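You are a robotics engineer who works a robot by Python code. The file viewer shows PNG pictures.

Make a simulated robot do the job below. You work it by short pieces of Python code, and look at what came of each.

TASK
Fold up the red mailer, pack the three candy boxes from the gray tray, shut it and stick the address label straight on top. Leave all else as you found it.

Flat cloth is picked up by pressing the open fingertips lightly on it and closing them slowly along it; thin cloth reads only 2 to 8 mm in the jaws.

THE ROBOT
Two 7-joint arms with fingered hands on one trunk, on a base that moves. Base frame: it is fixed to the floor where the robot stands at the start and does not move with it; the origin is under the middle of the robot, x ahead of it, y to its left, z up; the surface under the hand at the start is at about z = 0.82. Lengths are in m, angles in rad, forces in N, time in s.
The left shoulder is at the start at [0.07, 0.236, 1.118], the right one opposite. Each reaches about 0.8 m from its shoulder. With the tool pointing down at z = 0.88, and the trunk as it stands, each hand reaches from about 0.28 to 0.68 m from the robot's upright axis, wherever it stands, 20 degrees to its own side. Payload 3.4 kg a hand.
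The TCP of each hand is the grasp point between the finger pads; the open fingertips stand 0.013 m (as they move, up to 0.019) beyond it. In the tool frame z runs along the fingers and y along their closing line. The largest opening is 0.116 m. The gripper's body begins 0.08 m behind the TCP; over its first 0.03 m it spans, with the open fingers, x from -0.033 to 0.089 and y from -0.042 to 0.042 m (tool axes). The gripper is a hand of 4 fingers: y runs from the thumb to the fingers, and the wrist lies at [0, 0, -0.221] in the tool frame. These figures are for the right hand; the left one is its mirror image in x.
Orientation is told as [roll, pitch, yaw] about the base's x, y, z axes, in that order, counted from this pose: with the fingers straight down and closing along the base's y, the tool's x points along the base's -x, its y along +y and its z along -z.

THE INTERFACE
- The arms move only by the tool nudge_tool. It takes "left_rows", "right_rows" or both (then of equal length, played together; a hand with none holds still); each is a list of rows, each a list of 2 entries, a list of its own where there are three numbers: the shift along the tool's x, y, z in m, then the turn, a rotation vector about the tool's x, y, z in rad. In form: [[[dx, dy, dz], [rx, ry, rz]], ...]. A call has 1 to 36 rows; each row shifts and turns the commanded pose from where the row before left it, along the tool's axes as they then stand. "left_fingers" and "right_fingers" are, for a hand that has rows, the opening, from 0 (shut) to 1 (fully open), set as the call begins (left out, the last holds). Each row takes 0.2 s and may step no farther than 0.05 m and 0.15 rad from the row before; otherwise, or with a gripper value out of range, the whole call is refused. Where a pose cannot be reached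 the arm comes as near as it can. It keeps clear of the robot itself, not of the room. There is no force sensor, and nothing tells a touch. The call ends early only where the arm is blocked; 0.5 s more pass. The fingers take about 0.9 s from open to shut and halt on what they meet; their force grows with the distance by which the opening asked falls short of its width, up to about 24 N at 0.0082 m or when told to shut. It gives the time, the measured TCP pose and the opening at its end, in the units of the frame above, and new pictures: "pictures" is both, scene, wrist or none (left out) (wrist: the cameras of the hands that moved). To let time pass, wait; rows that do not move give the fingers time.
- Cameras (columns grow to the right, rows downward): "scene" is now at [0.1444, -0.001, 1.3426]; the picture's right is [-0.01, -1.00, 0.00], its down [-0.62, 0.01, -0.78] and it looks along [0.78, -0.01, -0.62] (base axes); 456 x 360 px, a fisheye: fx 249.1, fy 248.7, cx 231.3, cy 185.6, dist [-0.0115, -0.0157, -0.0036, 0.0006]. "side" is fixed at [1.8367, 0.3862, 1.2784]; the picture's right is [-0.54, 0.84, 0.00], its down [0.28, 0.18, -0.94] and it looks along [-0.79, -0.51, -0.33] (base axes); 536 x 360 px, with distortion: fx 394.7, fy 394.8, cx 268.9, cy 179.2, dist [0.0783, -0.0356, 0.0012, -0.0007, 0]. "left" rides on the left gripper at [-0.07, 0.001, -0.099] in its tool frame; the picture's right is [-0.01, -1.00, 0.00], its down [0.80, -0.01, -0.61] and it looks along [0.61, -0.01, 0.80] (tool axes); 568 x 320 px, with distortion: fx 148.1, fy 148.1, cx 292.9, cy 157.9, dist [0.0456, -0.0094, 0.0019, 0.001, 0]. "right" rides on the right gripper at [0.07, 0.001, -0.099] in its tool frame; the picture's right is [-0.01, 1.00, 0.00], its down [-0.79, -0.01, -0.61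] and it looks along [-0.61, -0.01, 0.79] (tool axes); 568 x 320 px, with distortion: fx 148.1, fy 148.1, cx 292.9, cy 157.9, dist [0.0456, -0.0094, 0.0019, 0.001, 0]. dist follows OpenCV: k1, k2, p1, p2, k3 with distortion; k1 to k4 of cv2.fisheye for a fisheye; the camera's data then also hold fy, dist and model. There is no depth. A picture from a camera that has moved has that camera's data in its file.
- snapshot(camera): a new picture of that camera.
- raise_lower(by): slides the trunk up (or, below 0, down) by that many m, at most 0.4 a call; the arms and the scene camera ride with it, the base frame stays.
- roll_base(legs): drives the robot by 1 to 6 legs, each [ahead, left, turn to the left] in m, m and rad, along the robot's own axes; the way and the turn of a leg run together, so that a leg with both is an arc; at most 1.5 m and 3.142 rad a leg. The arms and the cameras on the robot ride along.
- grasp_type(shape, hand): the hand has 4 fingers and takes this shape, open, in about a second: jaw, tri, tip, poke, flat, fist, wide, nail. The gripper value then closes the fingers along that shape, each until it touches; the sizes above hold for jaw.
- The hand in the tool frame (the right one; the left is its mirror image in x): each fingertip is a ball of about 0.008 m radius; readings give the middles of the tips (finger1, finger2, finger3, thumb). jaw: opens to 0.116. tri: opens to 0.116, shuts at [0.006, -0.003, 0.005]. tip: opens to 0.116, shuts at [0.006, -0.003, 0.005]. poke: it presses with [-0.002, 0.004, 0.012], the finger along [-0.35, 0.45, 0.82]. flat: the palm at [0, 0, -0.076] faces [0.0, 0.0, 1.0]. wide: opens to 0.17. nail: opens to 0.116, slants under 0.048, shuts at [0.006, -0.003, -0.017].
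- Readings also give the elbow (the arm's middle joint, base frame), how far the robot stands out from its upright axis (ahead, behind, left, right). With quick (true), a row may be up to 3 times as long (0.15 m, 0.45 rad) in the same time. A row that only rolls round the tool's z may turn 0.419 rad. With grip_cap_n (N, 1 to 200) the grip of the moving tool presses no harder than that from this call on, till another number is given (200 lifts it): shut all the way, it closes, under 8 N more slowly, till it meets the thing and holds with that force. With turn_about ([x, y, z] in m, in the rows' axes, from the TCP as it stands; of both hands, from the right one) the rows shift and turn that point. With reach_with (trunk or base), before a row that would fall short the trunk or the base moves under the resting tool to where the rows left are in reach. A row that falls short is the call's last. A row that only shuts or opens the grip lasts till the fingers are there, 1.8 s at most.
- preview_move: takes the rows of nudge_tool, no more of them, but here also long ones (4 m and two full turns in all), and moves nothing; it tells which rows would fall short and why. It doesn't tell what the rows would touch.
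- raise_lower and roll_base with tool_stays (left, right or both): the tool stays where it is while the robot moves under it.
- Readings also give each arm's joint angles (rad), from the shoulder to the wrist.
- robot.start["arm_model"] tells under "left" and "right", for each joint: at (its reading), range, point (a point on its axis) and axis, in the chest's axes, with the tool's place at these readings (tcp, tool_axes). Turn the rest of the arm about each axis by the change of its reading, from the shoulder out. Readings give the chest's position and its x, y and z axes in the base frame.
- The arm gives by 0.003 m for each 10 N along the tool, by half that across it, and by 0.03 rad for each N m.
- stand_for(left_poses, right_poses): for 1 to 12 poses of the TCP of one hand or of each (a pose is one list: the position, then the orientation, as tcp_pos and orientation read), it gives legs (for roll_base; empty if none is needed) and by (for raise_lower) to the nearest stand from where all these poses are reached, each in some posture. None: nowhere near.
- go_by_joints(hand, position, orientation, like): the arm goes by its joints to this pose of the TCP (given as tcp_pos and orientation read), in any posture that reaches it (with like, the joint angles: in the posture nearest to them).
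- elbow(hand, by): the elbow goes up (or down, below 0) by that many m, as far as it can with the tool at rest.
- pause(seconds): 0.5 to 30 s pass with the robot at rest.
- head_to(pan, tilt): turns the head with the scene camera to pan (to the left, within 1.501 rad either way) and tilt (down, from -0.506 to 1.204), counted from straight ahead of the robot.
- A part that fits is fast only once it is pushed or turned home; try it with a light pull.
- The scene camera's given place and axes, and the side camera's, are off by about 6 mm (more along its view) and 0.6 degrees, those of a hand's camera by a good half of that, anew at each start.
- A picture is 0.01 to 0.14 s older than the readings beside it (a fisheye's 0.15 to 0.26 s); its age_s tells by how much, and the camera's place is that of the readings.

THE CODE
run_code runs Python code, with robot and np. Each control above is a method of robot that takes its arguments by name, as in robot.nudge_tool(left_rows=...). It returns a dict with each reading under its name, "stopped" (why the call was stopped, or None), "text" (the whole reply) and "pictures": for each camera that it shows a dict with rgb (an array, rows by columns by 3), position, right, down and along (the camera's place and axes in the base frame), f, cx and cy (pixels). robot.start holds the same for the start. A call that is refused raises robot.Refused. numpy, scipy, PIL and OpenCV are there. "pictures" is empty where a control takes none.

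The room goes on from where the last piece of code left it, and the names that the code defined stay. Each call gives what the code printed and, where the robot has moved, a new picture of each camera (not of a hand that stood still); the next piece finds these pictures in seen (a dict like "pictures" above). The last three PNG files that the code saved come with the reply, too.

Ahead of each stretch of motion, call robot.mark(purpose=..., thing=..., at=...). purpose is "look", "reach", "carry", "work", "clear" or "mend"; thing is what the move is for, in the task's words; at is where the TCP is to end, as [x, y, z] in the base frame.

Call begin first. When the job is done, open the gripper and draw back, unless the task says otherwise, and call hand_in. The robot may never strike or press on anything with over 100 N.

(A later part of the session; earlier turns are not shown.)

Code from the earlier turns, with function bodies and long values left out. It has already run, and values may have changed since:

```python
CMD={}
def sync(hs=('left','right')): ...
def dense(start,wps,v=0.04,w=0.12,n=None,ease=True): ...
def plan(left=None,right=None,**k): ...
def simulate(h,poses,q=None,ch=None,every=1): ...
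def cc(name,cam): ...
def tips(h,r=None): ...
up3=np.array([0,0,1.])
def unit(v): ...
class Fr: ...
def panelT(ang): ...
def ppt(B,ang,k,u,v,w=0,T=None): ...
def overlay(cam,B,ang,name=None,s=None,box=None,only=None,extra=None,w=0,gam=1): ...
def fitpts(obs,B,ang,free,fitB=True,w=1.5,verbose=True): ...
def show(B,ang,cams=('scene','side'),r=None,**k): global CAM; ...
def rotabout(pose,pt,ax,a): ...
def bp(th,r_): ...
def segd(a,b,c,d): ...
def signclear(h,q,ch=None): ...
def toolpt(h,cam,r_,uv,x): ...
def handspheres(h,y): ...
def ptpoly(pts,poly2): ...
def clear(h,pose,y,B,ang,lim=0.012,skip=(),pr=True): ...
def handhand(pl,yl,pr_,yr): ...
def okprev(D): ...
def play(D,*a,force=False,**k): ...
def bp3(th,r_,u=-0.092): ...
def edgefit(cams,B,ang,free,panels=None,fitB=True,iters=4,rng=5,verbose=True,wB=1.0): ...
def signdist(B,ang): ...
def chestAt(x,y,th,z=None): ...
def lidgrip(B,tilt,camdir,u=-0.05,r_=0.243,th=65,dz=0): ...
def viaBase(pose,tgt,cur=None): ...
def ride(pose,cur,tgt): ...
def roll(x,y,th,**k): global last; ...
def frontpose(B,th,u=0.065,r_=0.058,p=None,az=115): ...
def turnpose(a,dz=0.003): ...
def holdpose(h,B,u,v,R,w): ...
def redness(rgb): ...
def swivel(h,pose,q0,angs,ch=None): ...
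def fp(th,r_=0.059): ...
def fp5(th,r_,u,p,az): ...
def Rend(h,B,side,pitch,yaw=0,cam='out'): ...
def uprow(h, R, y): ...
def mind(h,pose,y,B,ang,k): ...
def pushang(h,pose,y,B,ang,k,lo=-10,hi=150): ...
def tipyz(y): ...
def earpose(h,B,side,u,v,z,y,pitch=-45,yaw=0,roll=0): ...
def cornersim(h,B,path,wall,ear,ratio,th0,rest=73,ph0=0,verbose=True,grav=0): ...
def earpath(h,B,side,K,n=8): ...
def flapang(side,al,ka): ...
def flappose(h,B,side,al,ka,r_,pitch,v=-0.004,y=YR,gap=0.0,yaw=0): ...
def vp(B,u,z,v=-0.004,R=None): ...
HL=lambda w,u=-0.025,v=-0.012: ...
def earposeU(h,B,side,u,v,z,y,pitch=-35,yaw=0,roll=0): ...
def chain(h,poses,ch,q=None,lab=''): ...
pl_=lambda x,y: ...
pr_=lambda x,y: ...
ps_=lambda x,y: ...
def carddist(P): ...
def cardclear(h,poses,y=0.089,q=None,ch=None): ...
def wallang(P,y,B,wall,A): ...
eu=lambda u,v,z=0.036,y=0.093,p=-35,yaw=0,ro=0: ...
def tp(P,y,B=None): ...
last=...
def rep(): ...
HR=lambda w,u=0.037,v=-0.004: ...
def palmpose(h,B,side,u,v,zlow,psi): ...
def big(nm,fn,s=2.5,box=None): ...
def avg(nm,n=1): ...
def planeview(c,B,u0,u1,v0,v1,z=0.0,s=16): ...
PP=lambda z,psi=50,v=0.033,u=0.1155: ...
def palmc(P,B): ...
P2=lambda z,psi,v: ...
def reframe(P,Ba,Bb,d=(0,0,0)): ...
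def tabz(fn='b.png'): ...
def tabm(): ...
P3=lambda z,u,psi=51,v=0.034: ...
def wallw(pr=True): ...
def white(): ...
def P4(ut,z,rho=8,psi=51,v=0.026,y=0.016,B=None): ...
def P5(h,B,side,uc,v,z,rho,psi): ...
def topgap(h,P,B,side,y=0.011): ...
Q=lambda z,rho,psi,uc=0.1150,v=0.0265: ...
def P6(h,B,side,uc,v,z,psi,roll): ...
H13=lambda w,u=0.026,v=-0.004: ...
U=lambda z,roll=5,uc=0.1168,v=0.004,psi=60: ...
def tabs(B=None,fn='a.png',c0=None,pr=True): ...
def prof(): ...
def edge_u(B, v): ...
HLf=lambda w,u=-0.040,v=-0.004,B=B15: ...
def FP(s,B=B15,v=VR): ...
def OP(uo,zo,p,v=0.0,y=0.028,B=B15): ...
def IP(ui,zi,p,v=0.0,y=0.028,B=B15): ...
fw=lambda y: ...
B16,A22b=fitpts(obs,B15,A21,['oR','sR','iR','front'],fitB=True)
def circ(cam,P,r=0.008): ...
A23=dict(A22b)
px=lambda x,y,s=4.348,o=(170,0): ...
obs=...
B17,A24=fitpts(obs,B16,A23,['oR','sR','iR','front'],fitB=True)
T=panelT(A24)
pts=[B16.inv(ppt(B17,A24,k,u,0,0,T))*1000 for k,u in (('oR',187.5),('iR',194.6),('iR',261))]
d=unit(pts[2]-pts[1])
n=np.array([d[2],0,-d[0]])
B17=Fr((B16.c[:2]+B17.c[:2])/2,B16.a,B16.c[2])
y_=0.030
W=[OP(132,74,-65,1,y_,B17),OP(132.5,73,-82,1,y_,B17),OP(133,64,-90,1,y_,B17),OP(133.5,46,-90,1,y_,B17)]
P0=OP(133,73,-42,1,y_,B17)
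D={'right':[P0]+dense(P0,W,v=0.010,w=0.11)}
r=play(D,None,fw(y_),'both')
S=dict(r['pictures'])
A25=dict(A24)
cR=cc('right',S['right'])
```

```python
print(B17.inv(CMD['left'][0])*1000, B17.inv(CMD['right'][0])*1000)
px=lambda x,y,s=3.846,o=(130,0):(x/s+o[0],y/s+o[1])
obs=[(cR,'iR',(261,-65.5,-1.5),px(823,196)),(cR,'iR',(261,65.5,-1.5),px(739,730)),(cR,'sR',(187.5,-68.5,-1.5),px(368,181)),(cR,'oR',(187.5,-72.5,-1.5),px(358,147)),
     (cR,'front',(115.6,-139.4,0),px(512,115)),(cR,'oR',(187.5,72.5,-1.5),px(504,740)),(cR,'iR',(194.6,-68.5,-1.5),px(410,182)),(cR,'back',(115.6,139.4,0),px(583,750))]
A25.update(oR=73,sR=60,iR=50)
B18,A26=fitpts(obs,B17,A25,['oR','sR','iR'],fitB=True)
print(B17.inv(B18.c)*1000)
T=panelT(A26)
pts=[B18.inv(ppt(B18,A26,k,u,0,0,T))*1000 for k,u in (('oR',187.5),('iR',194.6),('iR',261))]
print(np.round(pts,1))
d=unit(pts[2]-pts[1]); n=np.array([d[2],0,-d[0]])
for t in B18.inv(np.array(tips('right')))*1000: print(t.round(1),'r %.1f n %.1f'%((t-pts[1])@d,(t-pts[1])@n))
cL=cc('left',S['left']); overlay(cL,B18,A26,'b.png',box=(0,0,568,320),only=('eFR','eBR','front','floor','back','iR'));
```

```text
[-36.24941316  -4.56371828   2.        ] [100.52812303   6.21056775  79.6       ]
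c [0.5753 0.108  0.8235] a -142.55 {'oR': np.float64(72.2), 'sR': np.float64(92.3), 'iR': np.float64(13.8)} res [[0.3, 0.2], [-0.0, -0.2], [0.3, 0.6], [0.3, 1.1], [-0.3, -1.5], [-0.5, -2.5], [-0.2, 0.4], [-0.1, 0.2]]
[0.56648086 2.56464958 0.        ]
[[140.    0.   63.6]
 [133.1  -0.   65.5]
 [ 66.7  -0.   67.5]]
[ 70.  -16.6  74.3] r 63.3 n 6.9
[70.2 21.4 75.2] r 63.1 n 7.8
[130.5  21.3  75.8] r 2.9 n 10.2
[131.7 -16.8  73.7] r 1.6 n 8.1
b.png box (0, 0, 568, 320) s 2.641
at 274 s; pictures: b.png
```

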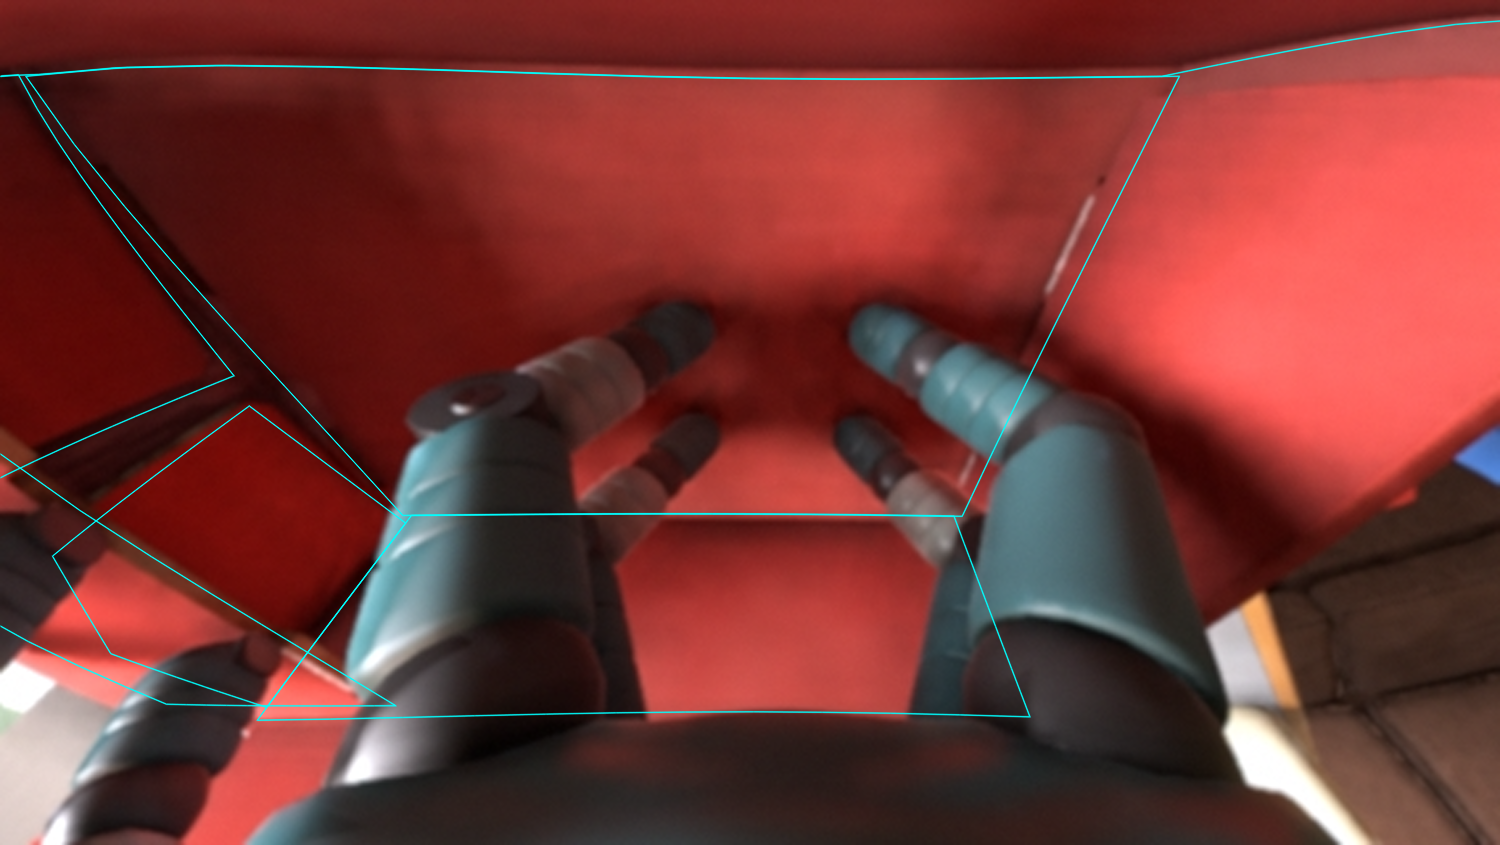

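```python
sync()
pl,Rl=CMD['left']; pr,Rr=CMD['right']
robot.mark(purpose='mend',thing='red mailer: right inner wall',at=[float(x) for x in pr])
r=play({'left':[(pl-up3*0.003,Rl),(pl-up3*0.006,Rl)],'right':[(pr-up3*0.002,Rr),(pr-up3*0.004,Rr)]},None,None,None)
print(np.round(B18.inv(np.array(tips('right')))*1000,1), last['chest position'])
```

```text
left [0.6041 0.13   0.836 ] rpy [-1.000e-03  1.000e-02  2.223e+00] err mm [-0.4  0.1  5.8] rad [-0.003 -0.003  0.   ] w 0.0387 q [0.984, 0.62, -1.265, 1.574, 1.094, -1.508, -0.728] elb [0.6332, 0.4306, 1.0847]
right [0.4971 0.0454 0.9027] rpy [-0.001 -0.025 -0.929] err mm [-0.3  0.2  3.6] rad [-0.005 -0.012 -0.001] w 0.0452 q [1.075, 0.113, -1.197, 1.351, 0.991, -1.724, -0.417] elb [0.1955, 0.0038, 1.0875]
t 274.8 stopped None base [0.1724, 0.4015, -0.863] chest [0.1738, 0.4021, 1.2117]
[[ 68.8 -16.4  73. ]
 [ 70.3  21.1  75.2]
 [131.   21.1  76.4]
 [130.9 -17.   74.7]] [0.1738, 0.4021, 1.2117]
at 275 s; pictures: scene, side
```

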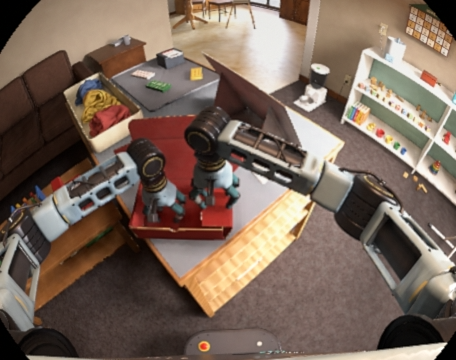

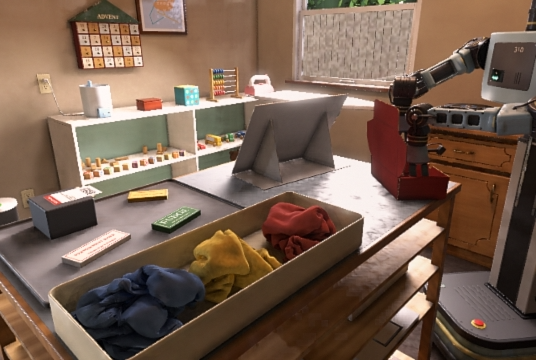

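```python
y_=0.022
P0=OP(122.5,72,-90,2,y_,B18); P1=OP(121,73,-90,2,y_,B18)
D={'right':[P0,P1,P1,OP(121,79,-90,2,y_,B18),OP(121,84,-90,2,y_,B18)]}
print([handhand(CMD['left'],0.028,p,y_)[0] for p in D['right']])
r=play(D,None,fw(y_),'wrist')
print(np.round(B18.inv(np.array(tips('right')))*1000,1))
S=dict(r['pictures'])
A27=dict(A26); A27.update(oR=81,sR=65,iR=28)
cR=cc('right',S['right']); overlay(cR,B18,A27,'a.png',box=(130,0,460,260),only=('oR','sR','iR','front','floor','back'),extra=[circ(cR,p) for p in tips('right')]);
```

```text
[0.036, 0.034, 0.034, 0.035, 0.035]
right [0.4968 0.0468 0.9091] rpy [ 0.008  0.001 -0.921] err mm [-1.1  0.6 -1.4] rad [ 0.006 -0.006 -0.004] w 0.0268 q [1.079, 0.115, -1.182, 1.349, 1.016, -1.74, -0.433] elb [0.1941, 0.0062, 1.0894]
t 276.3 stopped None base [0.1723, 0.4016, -0.863] chest [0.1745, 0.4019, 1.2114]
[[ 82.  -17.9  82.1]
 [ 81.7  20.   81.3]
 [119.8  19.   81. ]
 [120.1 -17.   81.6]]
a.png box (130, 0, 460, 260) s 3.846
at 276 s; pictures: scene, right, side, a.png
```

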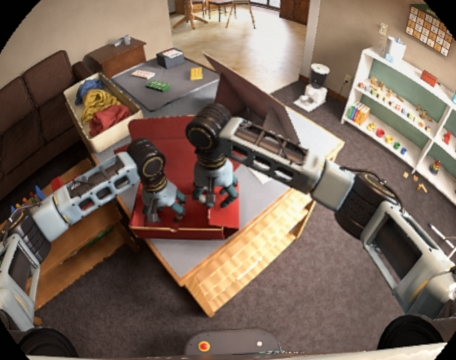

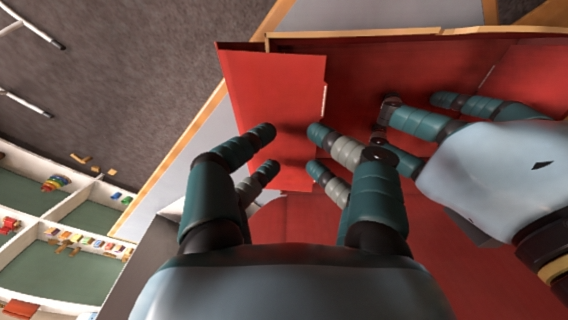

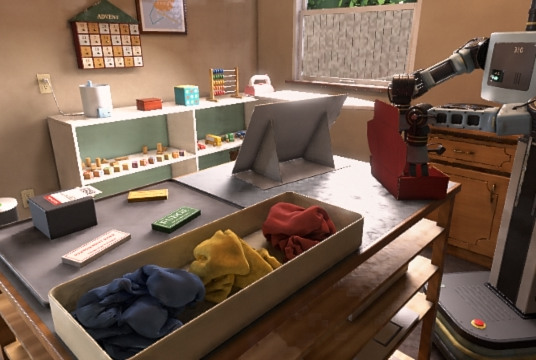

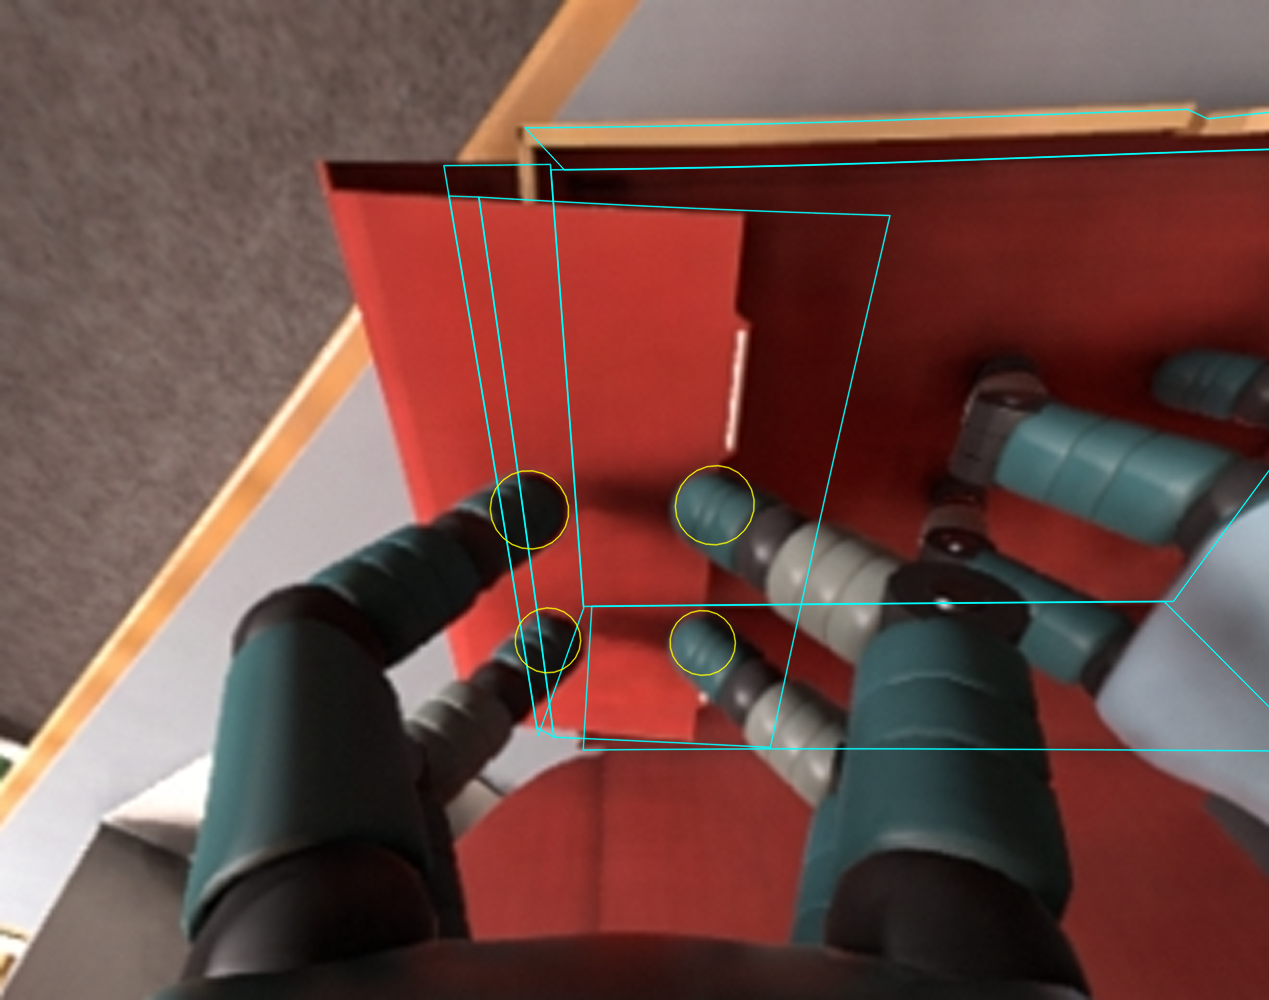

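```python
obs=[(cR,'iR',(261,-65.5,-1.5),px(743,213)),(cR,'iR',(261,65.5,-1.5),px(693,740)),(cR,'sR',(187.5,-68.5,-1.5),px(331,190)),(cR,'oR',(187.5,-72.5,-1.5),px(319,161)),
     (cR,'front',(115.6,-139.4,0),px(527,135)),(cR,'iR',(194.6,-68.5,-1.5),px(362,193)),(cR,'back',(115.6,139.4,0),px(583,748))]
_,A28=fitpts(obs,B18,A27,['oR','sR','iR'],fitB=False)
def flapinfo(B,A):
    T=panelT(A); pts=[B.inv(ppt(B,A,k,u,0,0,T))*1000 for k,u in (('oR',187.5),('iR',194.6),('iR',261))]
    print(np.round(pts,1).tolist()); d=unit(pts[2]-pts[1]); n=np.array([d[2],0,-d[0]])
    for t in B.inv(np.array(tips('right')))*1000: print(t.round(1),'r %.1f n %.1f'%((t-pts[1])@d,(t-pts[1])@n))
flapinfo(B18,A28)
def tipon(al,sp,inn,r_,n=9.5):
    A=dict(A28); A.update(oR=al,sR=sp,iR=inn); return B18.inv(ppt(B18,A,'iR',194.6+r_,0,-n))[[0,2]]*1000
for s in [(60,85,25,61,8),(58,72,20,60,9),(56,60,14,58,9.5),(54,52,11,52,11),(52,48,10,36,14)]: print(s,tipon(*s).round(1))
```

```text
c [0.5753 0.108  0.8235] a -142.55 {'oR': np.float64(61.3), 'sR': np.float64(99.8), 'iR': np.float64(8.2)} res [[0.1, 0.9], [0.0, -0.1], [-0.7, 0.6], [0.4, 0.6], [-0.8, -2.2], [0.2, 0.0], [-0.4, -0.1]]
[[151.9, -0.0, 58.5], [145.2, -0.0, 60.8], [79.9, 0.0, 73.1]]
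[ 82.  -17.9  82.1] r 66.0 n 9.2
[81.7 20.  81.3] r 66.1 n 8.4
[119.8  19.   81. ] r 28.7 n 15.2
[120.1 -17.   81.6] r 28.5 n 15.7
(60, 85, 25, 61, 8) [88.8 80.3]
(58, 72, 20, 60, 9) [103.3  99.7]
(56, 60, 14, 58, 9.5) [124.2 112.1]
(54, 52, 11, 52, 11) [143.5 112. ]
(52, 48, 10, 36, 14) [160.8  98. ]
at 276 s; pictures: none, as the robot has not moved
```

```python
y_=0.0195
W=[OP(*tipon(61,100,8,28,9.5),-73,1,y_,B18),OP(*tipon(57,78,13,27),-52,1,y_,B18),OP(*tipon(53,64,12,22),-33,1,y_,B18),OP(*tipon(51,54,11,10,11),-27,1,y_,B18),IP(*tipon(52,54,11,33,12),-33,1,y_,B18)]
D=plan(right=W,v=0.014,w=0.13)
print(len(D['right']),cardclear('right',D['right'],0.02)); simulate('right',D['right'],every=4)
for p in W: print(np.round(B18.inv(p[0])*1000)); clear('right',p,y_,B18,A28,skip=('oR','sR','iR'))
robot.mark(purpose='mend',thing='red mailer: right side wall',at=[float(x) for x in D['right'][-1][0]])
r=play(D,None,None,'wrist')
S=dict(r['pictures'])
A29=dict(A28); A29.update(oR=52,sR=54,iR=11)
cR=cc('right',S['right']); overlay(cR,B18,A29,'a.png',box=(130,0,460,260),only=('oR','sR','iR','front','floor','back'),extra=[circ(cR,p) for p in tips('right')]);
S['left']=robot.snapshot(camera='left')['pictures']['left']; big('left','b.png',2)
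```

```text
12 [143, 131, 118, 101, 88, 80, 80, 87, 97, 106, 108, 107]
0 [0.498 0.046 0.909] q [ 1.07  0.14 -1.15  1.37  1.03 -1.71 -0.45] elb [0.188 0.002 1.086] wr [0.487 0.038 1.13 ] e 0.0000 0.000
4 [0.487 0.039 0.917] q [ 0.82  0.42 -0.92  1.63  1.2  -1.4  -0.62] elb [ 0.099 -0.014  1.044] wr [ 0.397 -0.03   1.107] e 0.0000 0.000
8 [0.462 0.02  0.924] q [ 0.51  0.56 -0.64  1.65  1.57 -1.16 -1.04] elb [0.028 0.008 1.009] wr [ 0.313 -0.094  1.043] e 0.0000 0.000
11 [0.442 0.005 0.903] q [ 0.47  0.59 -0.61  1.62  1.6  -1.17 -1.12] elb [0.015 0.011 1.008] wr [ 0.295 -0.108  1.023] e 0.0000 0.000
[102.   1.  84.]
   right eBR: tipb- 5, distb- 11 | eFR: tipc- 6
[120.   1.  98.]
   right 
[142.   1. 101.]
   right 
[160.   1.  91.]
   right 
[168.   1.  79.]
   right 
right [0.4405 0.0052 0.9001] rpy [ 1.002  0.004 -0.919] err mm [-1.9  0.2 -2.8] rad [ 0.008 -0.003 -0.002] w 0.028 q [0.459, 0.607, -0.627, 1.621, 1.621, -1.145, -1.14] elb [0.0101, 0.0111, 1.0091]
t 279.6 stopped None base [0.1723, 0.4016, -0.863] chest [0.1732, 0.4008, 1.2126]
a.png box (130, 0, 460, 260) s 3.846
at 280 s; pictures: scene, right, side, a.png, b.png
```

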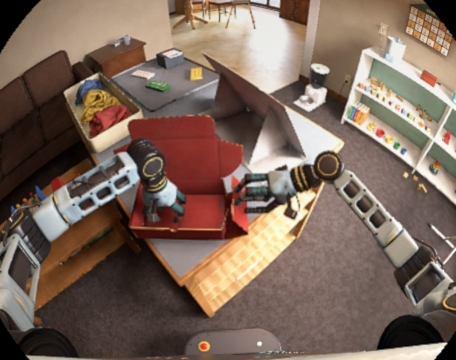

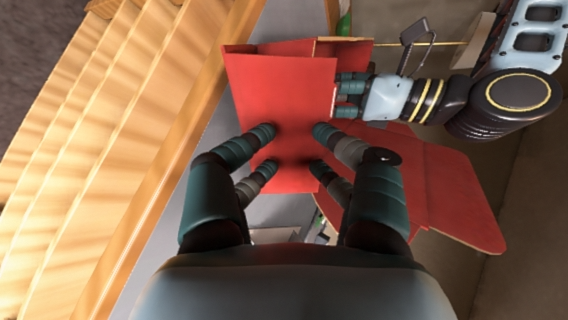

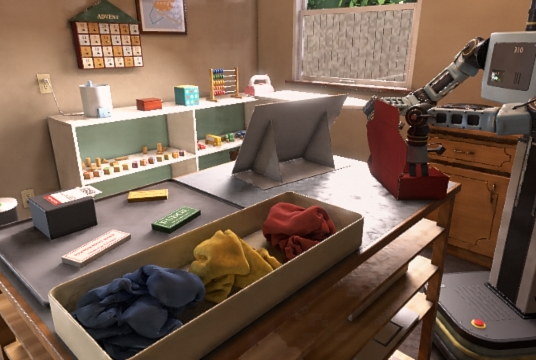

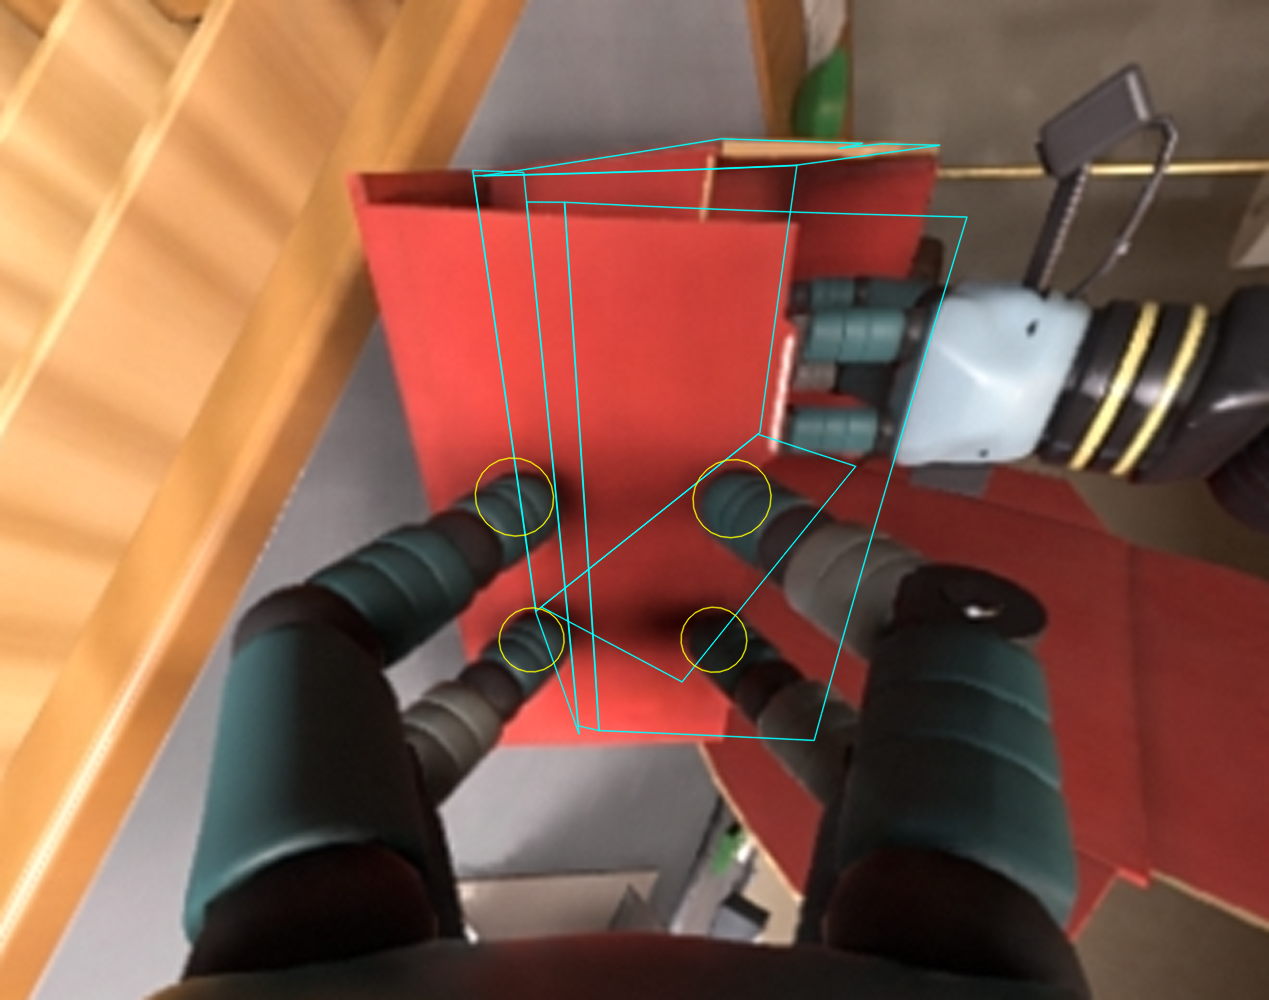

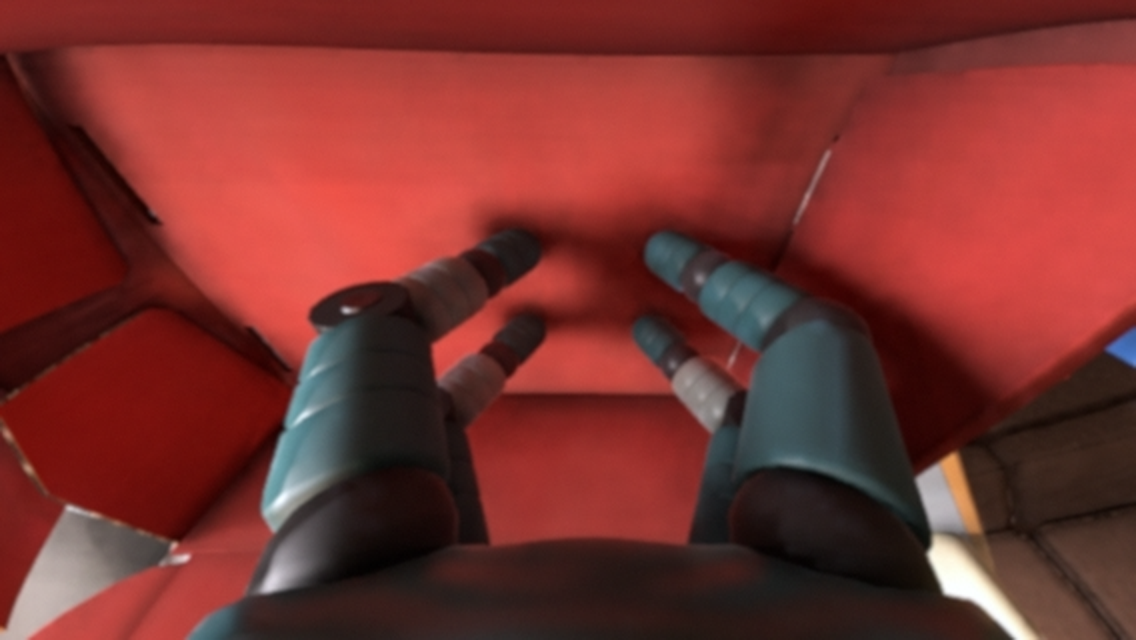

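```python
cL=cc('left',S['left'])
obs=[(cR,'iR',(261,-65.5,-1.5),px(797,225)),(cR,'iR',(261,65.5,-1.5),px(722,740)),(cR,'sR',(187.5,-68.5,-1.5),px(364,203)),(cR,'oR',(187.5,-72.5,-1.5),px(350,173)),
     (cR,'front',(115.6,-139.4,0),px(716,148)),(cR,'iR',(194.6,-68.5,-1.5),px(395,206))]
_,A30=fitpts(obs,B18,A29,['oR','sR','iR'],fitB=False)
flapinfo(B18,A30)
obs=[(cL,'eFR',(183.5,-76,1.5),(128/2,277/2)),(cL,'eBR',(183.5,76,1.5),(152/2,308/2)),(cL,'eBR',(183.5,122,1.5),(2/2,408/2)),(cL,'eBR',(160,134,1.5),(50/2,494/2)),(cL,'eBR',(115.6,136.5,1.5),(176/2,540/2))]
_,A31=fitpts(obs,B18,A30,['eFR','eBR','back'],fitB=False)
overlay(cL,B18,A31,'b.png',box=(0,0,568,320),only=('eFR','eBR','front','floor','back','iR','oR'));
```

```text
c [0.5753 0.108  0.8235] a -142.55 {'oR': np.float64(30.0), 'sR': np.float64(57.9), 'iR': np.float64(35.4)} res [[0.8, -1.2], [0.7, -0.4], [-1.0, -0.3], [0.4, -0.5], [0.2, -2.8], [-0.7, -0.7]]
[[178.4, 0.0, 32.7], [178.6, 0.0, 39.7], [142.2, 0.0, 95.3]]
[152.7 -18.8  93. ] r 58.8 n 7.5
[154.6  18.2  93.1] r 57.8 n 9.2
[177.8  19.2  54.4] r 12.7 n 7.3
[177.1 -19.6  54.9] r 13.6 n 7.0
c [0.5753 0.108  0.8235] a -142.55 {'eFR': np.float64(75.2), 'eBR': np.float64(73.4), 'back': np.float64(86.0)} res [[-0.1, 0.6], [1.2, -2.1], [-2.9, -0.1], [0.2, -4.9], [10.9, -3.3]]
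b.png box (0, 0, 568, 320) s 2.641
at 280 s; pictures: b.png
```

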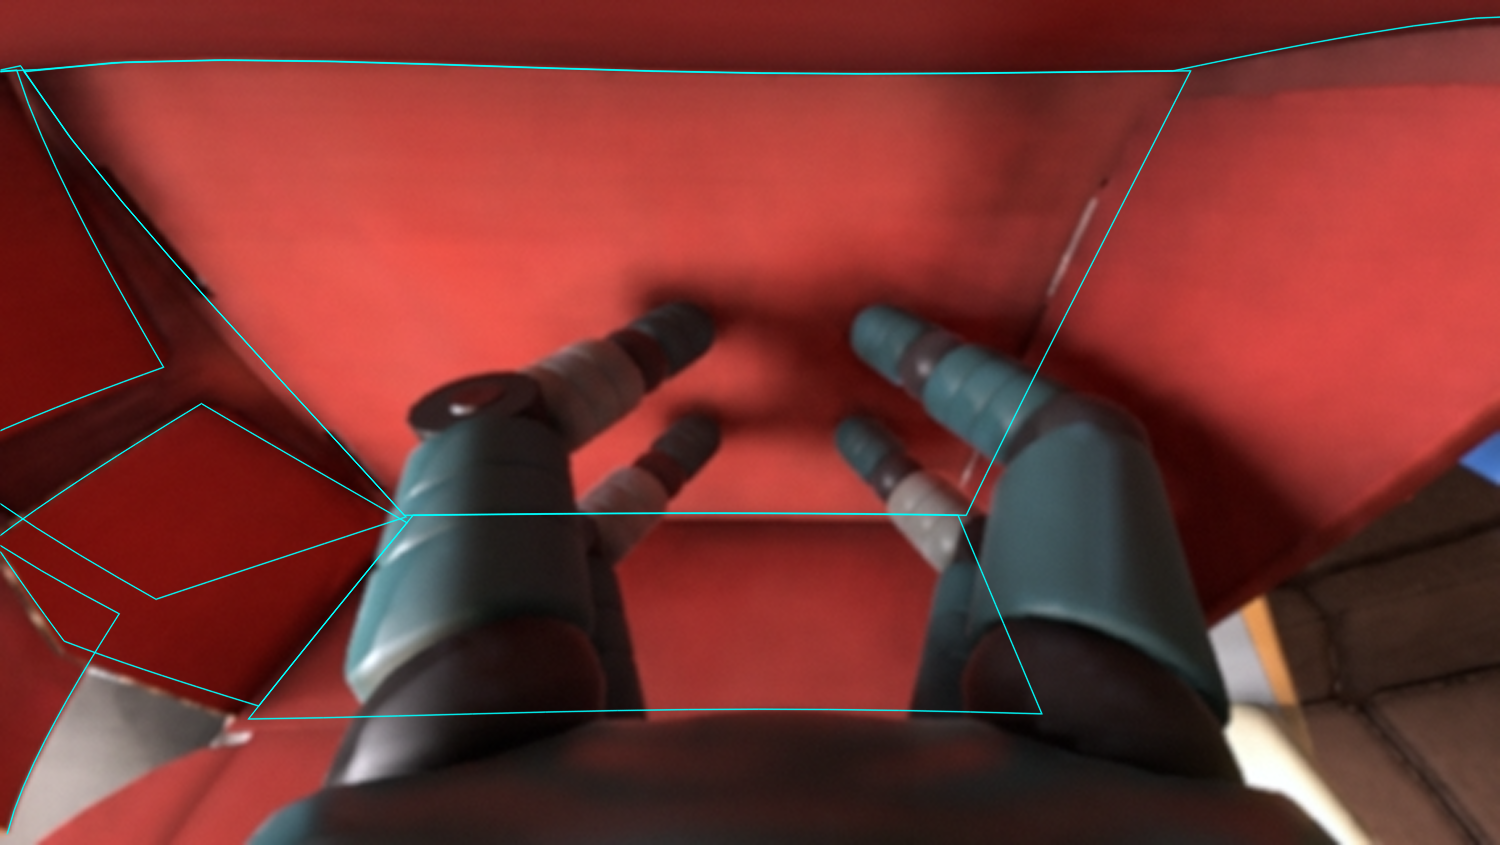

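```python
A28=dict(A31); A28.update(back=84)
p0=tipon(30,58,35.4,13.2,7.2); print(p0)
y_=0.022
W=[OP(*tipon(al,58+k/2,35.4+k/2,13.2,6.5),90-(al+93.4+k)+4,0,y_,B18) for al,k in ((36,2),(44,1),(54,-3))]
print(np.round(B18.inv(CMD['right'][0])*1000,1),[np.round(B18.inv(p[0])*1000,1) for p in W])
D=plan(right=W,v=0.007,w=0.1)
print(len(D['right']))
r=play(D,None,None,'wrist')
S=dict(r['pictures'])
A32=dict(A31); A32.update(oR=54,sR=56.5,iR=34,eFR=84,eBR=84)
cR=cc('right',S['right']); overlay(cR,B18,A32,'a.png',box=(130,0,460,260),only=('oR','sR','iR','front','floor','back'),extra=[circ(cR,p) for p in tips('right')]);
S['left']=robot.snapshot(camera='left')['pictures']['left']; cL=cc('left',S['left'])
overlay(cL,B18,A32,'b.png',box=(0,0,568,320),only=('eFR','eBR','front','floor','back','iR','oR'));
```

```text
[177.32848289  54.779128  ]
[168.1   1.   79.4] [array([159. ,   0. ,  79.3]), array([148. ,   0. ,  84.4]), array([134.8,   0. ,  89.8])]
7
right [0.4658 0.025  0.9102] rpy [ 0.696  0.    -0.921] err mm [-2.4 -1.  -3.1] rad [ 0.003 -0.004 -0.004] w 0.028 q [0.691, 0.543, -0.834, 1.691, 1.325, -1.262, -0.754] elb [0.0565, -0.014, 1.0343]
t 281.6 stopped None base [0.1723, 0.4016, -0.863] chest [0.1731, 0.4008, 1.2125]
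a.png box (130, 0, 460, 260) s 3.846
b.png box (0, 0, 568, 320) s 2.641
at 282 s; pictures: scene, right, side, a.png, b.png
```

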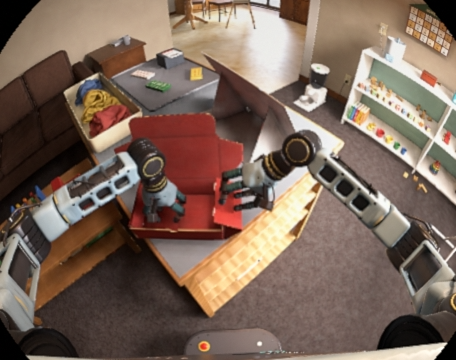

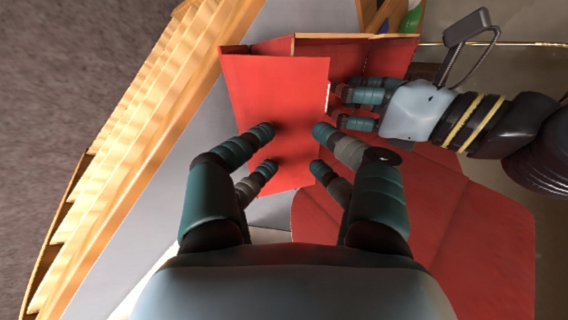

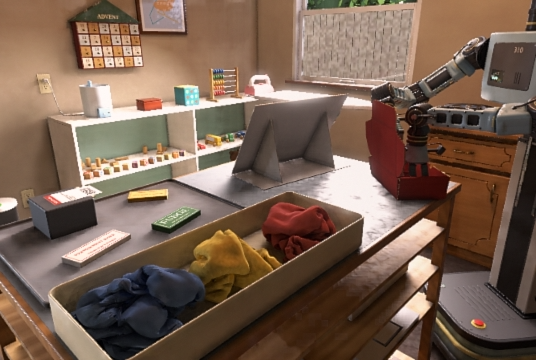

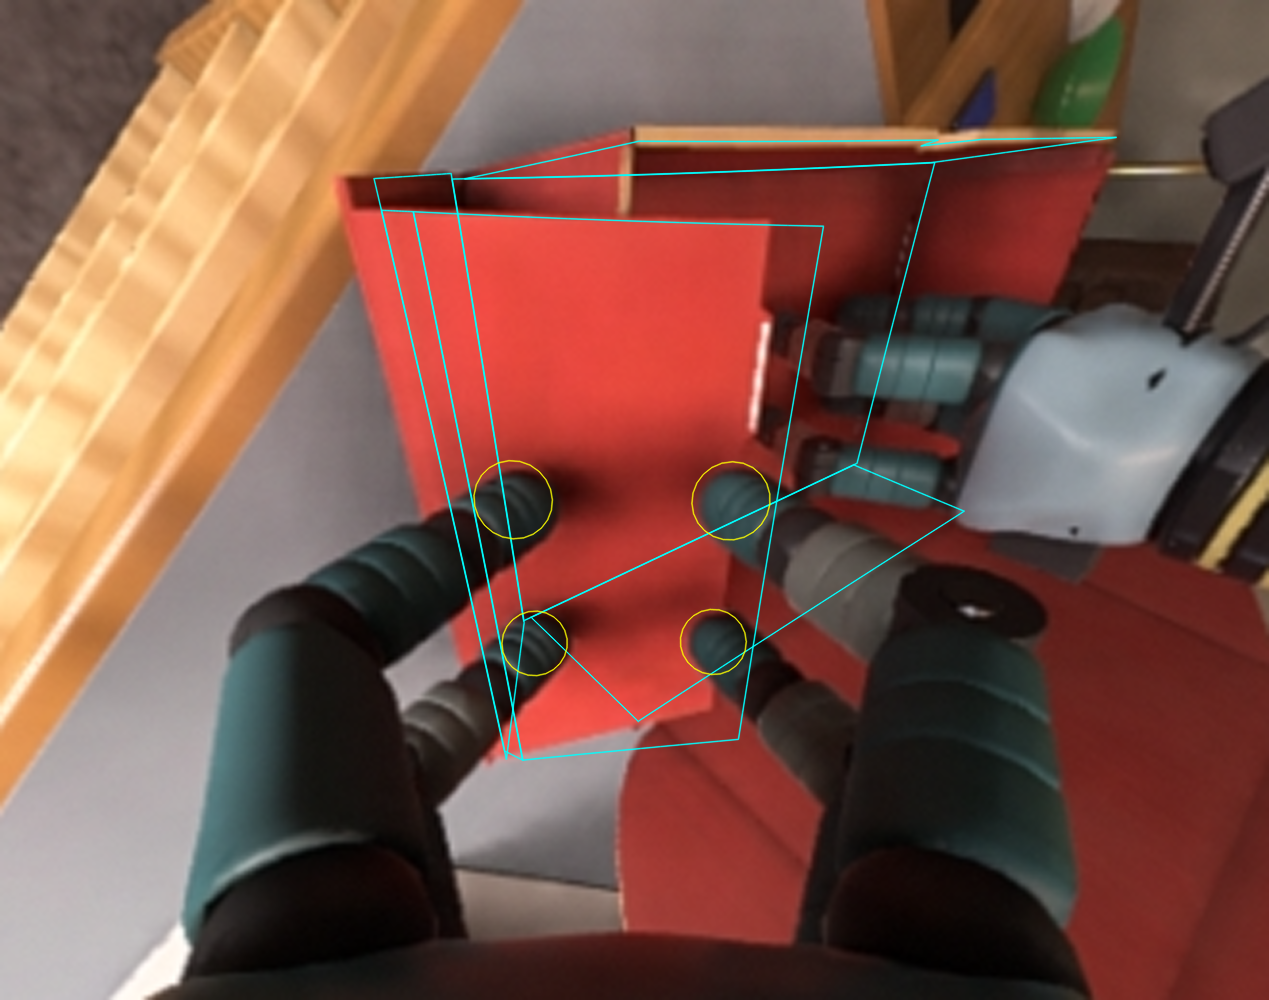

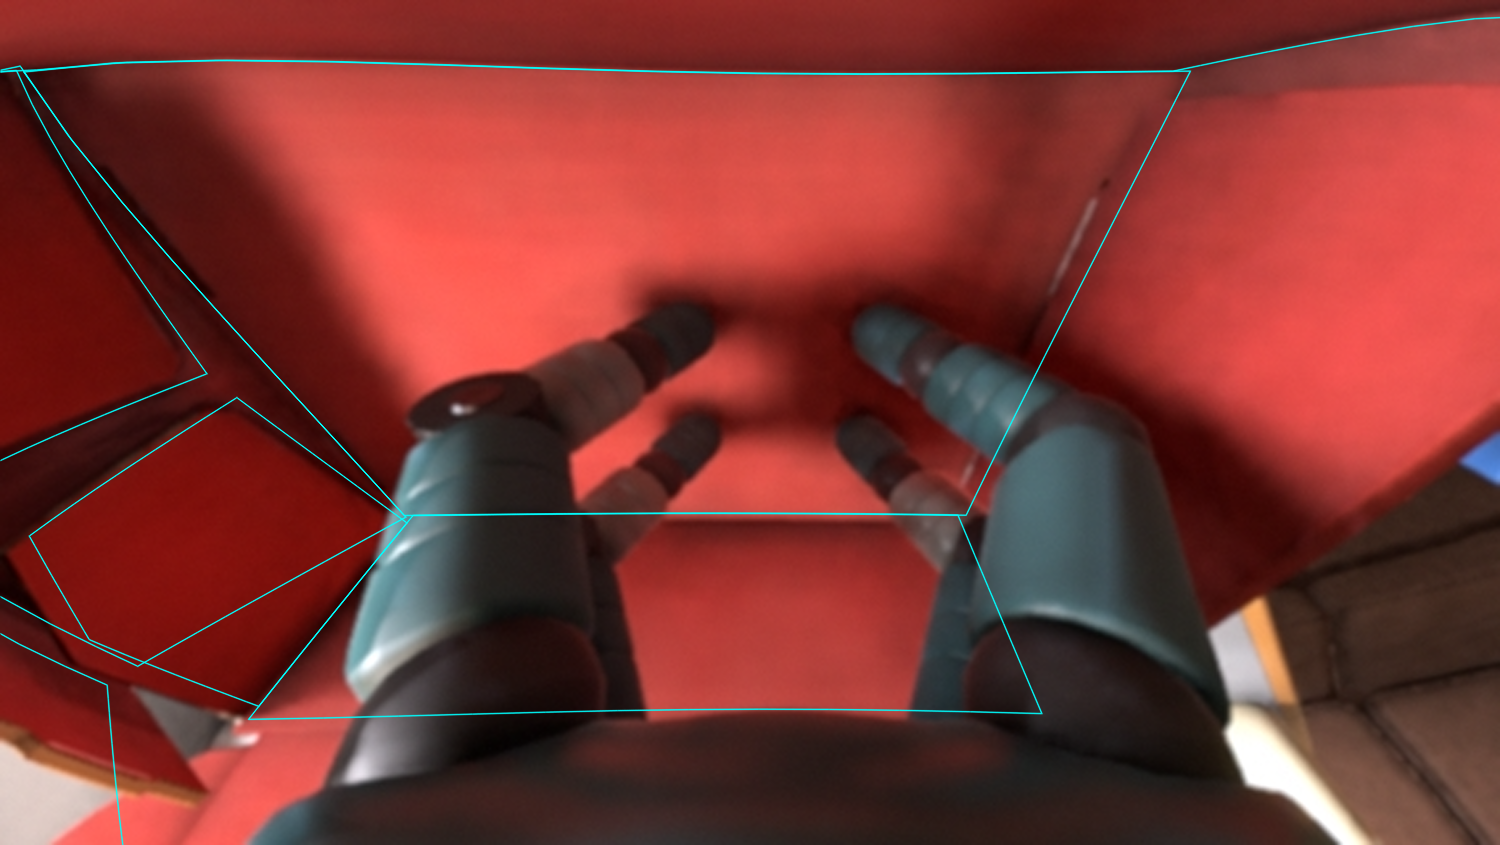

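```python
obs=[(cR,'iR',(261,-65.5,-1.5),px(770,220)),(cR,'iR',(261,65.5,-1.5),px(711,706)),(cR,'sR',(187.5,-68.5,-1.5),px(351,207)),(cR,'oR',(187.5,-72.5,-1.5),px(336,177)),
     (cR,'front',(115.6,-139.4,0),px(633,135)),(cR,'iR',(194.6,-68.5,-1.5),px(381,209)),(cR,'oR',(187.5,72.5,-1.5),px(488,765))]
_,A33=fitpts(obs,B18,A32,['oR','sR','iR','front'],fitB=False)
flapinfo(B18,A33)
```

```text
c [0.5753 0.108  0.8235] a -142.55 {'oR': np.float64(50.9), 'sR': np.float64(52.5), 'iR': np.float64(53.8), 'front': np.float64(84.7)} res [[-0.4, -0.1], [-0.0, 0.5], [-0.8, 0.5], [0.7, -0.1], [0.4, -0.0], [0.5, 0.5], [-0.0, -1.8]]
[[162.2, 0.0, 51.6], [160.6, -0.0, 58.5], [99.3, -0.0, 84.2]]
[116.4 -19.2  97.3] r 55.7 n 18.6
[118.2  17.9  98. ] r 54.3 n 20.1
[151.6  18.5  69.4] r 12.4 n 6.6
[151.1 -19.9  68.3] r 12.5 n 5.3
at 282 s; pictures: none, as the robot has not moved
```

```python
y_=0.022
cu,cz=-1.5,3.0
W=[OP(157+cu,74+cz,-38,0,y_,B18),OP(163+cu,77+cz,-27,0,y_,B18),OP(172+cu,80+cz,-25,0,y_,B18),IP(172+cu,90+cz,-28,0,y_,B18)]
D=plan(right=W,v=0.012,w=0.12)
print(len(D['right']),cardclear('right',D['right'],0.022))
r=play(D,None,None,'wrist')
S=dict(r['pictures'])
A34=dict(A33); A34.update(oR=47,sR=50,iR=15,eFR=82,eBR=82)
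cR=cc('right',S['right']); overlay(cR,B18,A34,'a.png',box=(130,0,460,260),only=('oR','sR','iR','front','floor','back'),extra=[circ(cR,p) for p in tips('right')]);
```

```text
9 [82, 88, 96, 105, 111, 115, 117, 119, 120]
right [ 0.4281 -0.0022  0.8956] rpy [ 1.087  0.004 -0.921] err mm [-1.5  1.4 -2.9] rad [ 0.006 -0.001 -0.004] w 0.0272 q [0.4, 0.62, -0.576, 1.576, 1.735, -1.14, -1.272] elb [-0.0019, 0.015, 1.0032]
t 284.0 stopped None base [0.1723, 0.4016, -0.863] chest [0.1732, 0.4008, 1.2125]
a.png box (130, 0, 460, 260) s 3.846
at 284 s; pictures: scene, right, side, a.png
```

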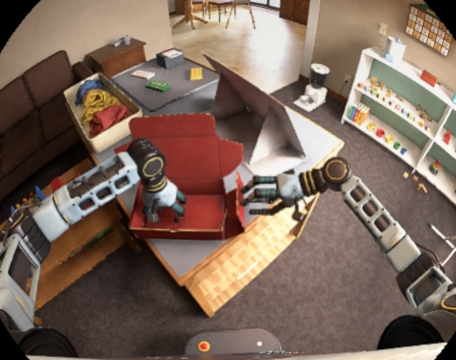

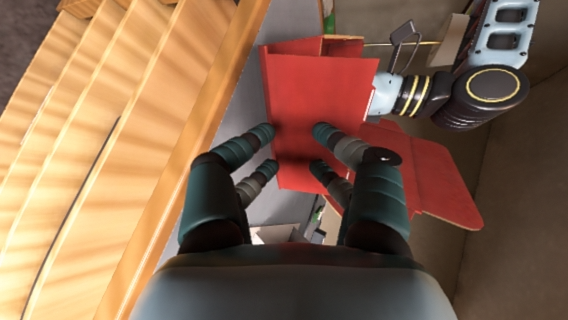

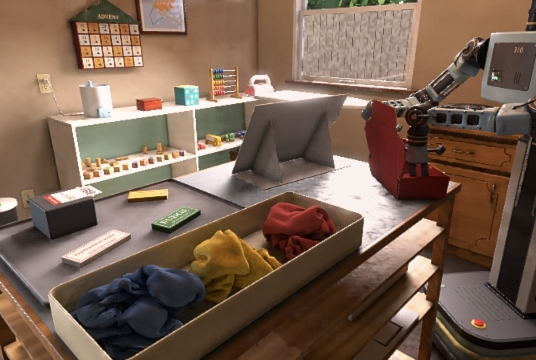

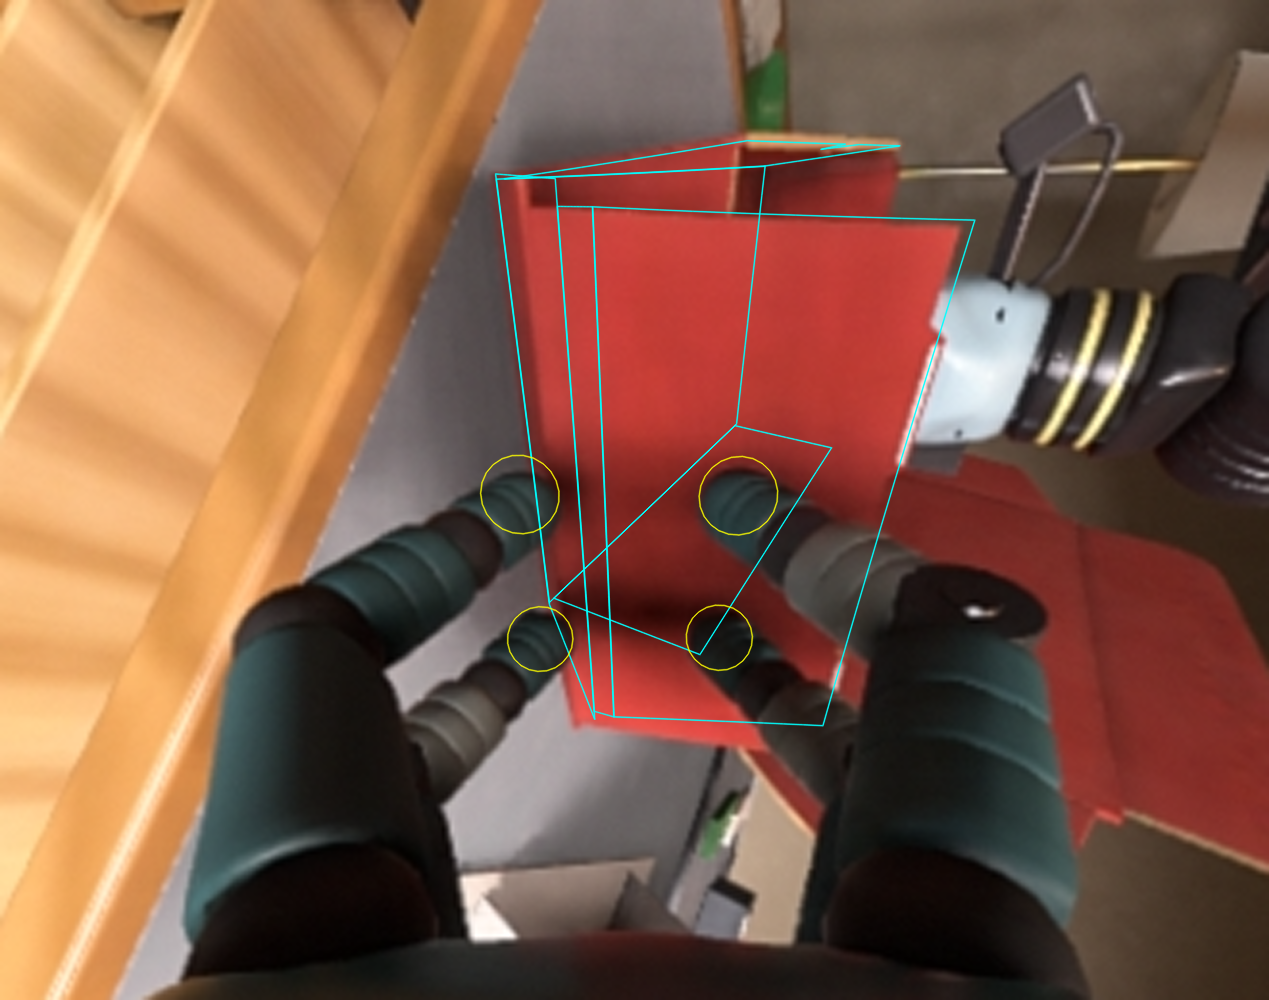

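```python
obs=[(cR,'iR',(261,-65.5,-1.5),px(960,227)),(cR,'sR',(187.5,-68.5,-1.5),px(529,207)),(cR,'oR',(187.5,-72.5,-1.5),px(517,180)),
     (cR,'front',(115.6,-139.4,0),px(745,135)),(cR,'iR',(194.6,-68.5,-1.5),px(562,207)),(cR,'oR',(187.5,72.5,-1.5),px(576,727)),(cR,'iR',(263.5,50,-1.5),px(833,690))]
_,A35=fitpts(obs,B18,A34,['oR','sR','iR','front'],fitB=False)
flapinfo(B18,A35)
```

```text
c [0.5753 0.108  0.8235] a -142.55 {'oR': np.float64(43.3), 'sR': np.float64(56.6), 'iR': np.float64(11.8), 'front': np.float64(84.1)} res [[-1.4, -1.7], [-0.2, -0.3], [1.0, -0.7], [-0.6, -0.0], [1.1, -0.2], [-0.0, -1.4], [-1.3, 1.7]]
[[168.8, 0.0, 45.4], [167.6, -0.0, 52.4], [143.0, -0.0, 114.1]]
[168.5 -20.5  89.9] r 34.5 n 14.7
[170.5  16.6  89.8] r 33.7 n 16.5
[190.4  17.1  50.6] r -10.2 n 20.5
[189.5 -21.3  49.9] r -10.5 n 19.4
at 284 s; pictures: none, as the robot has not moved
```

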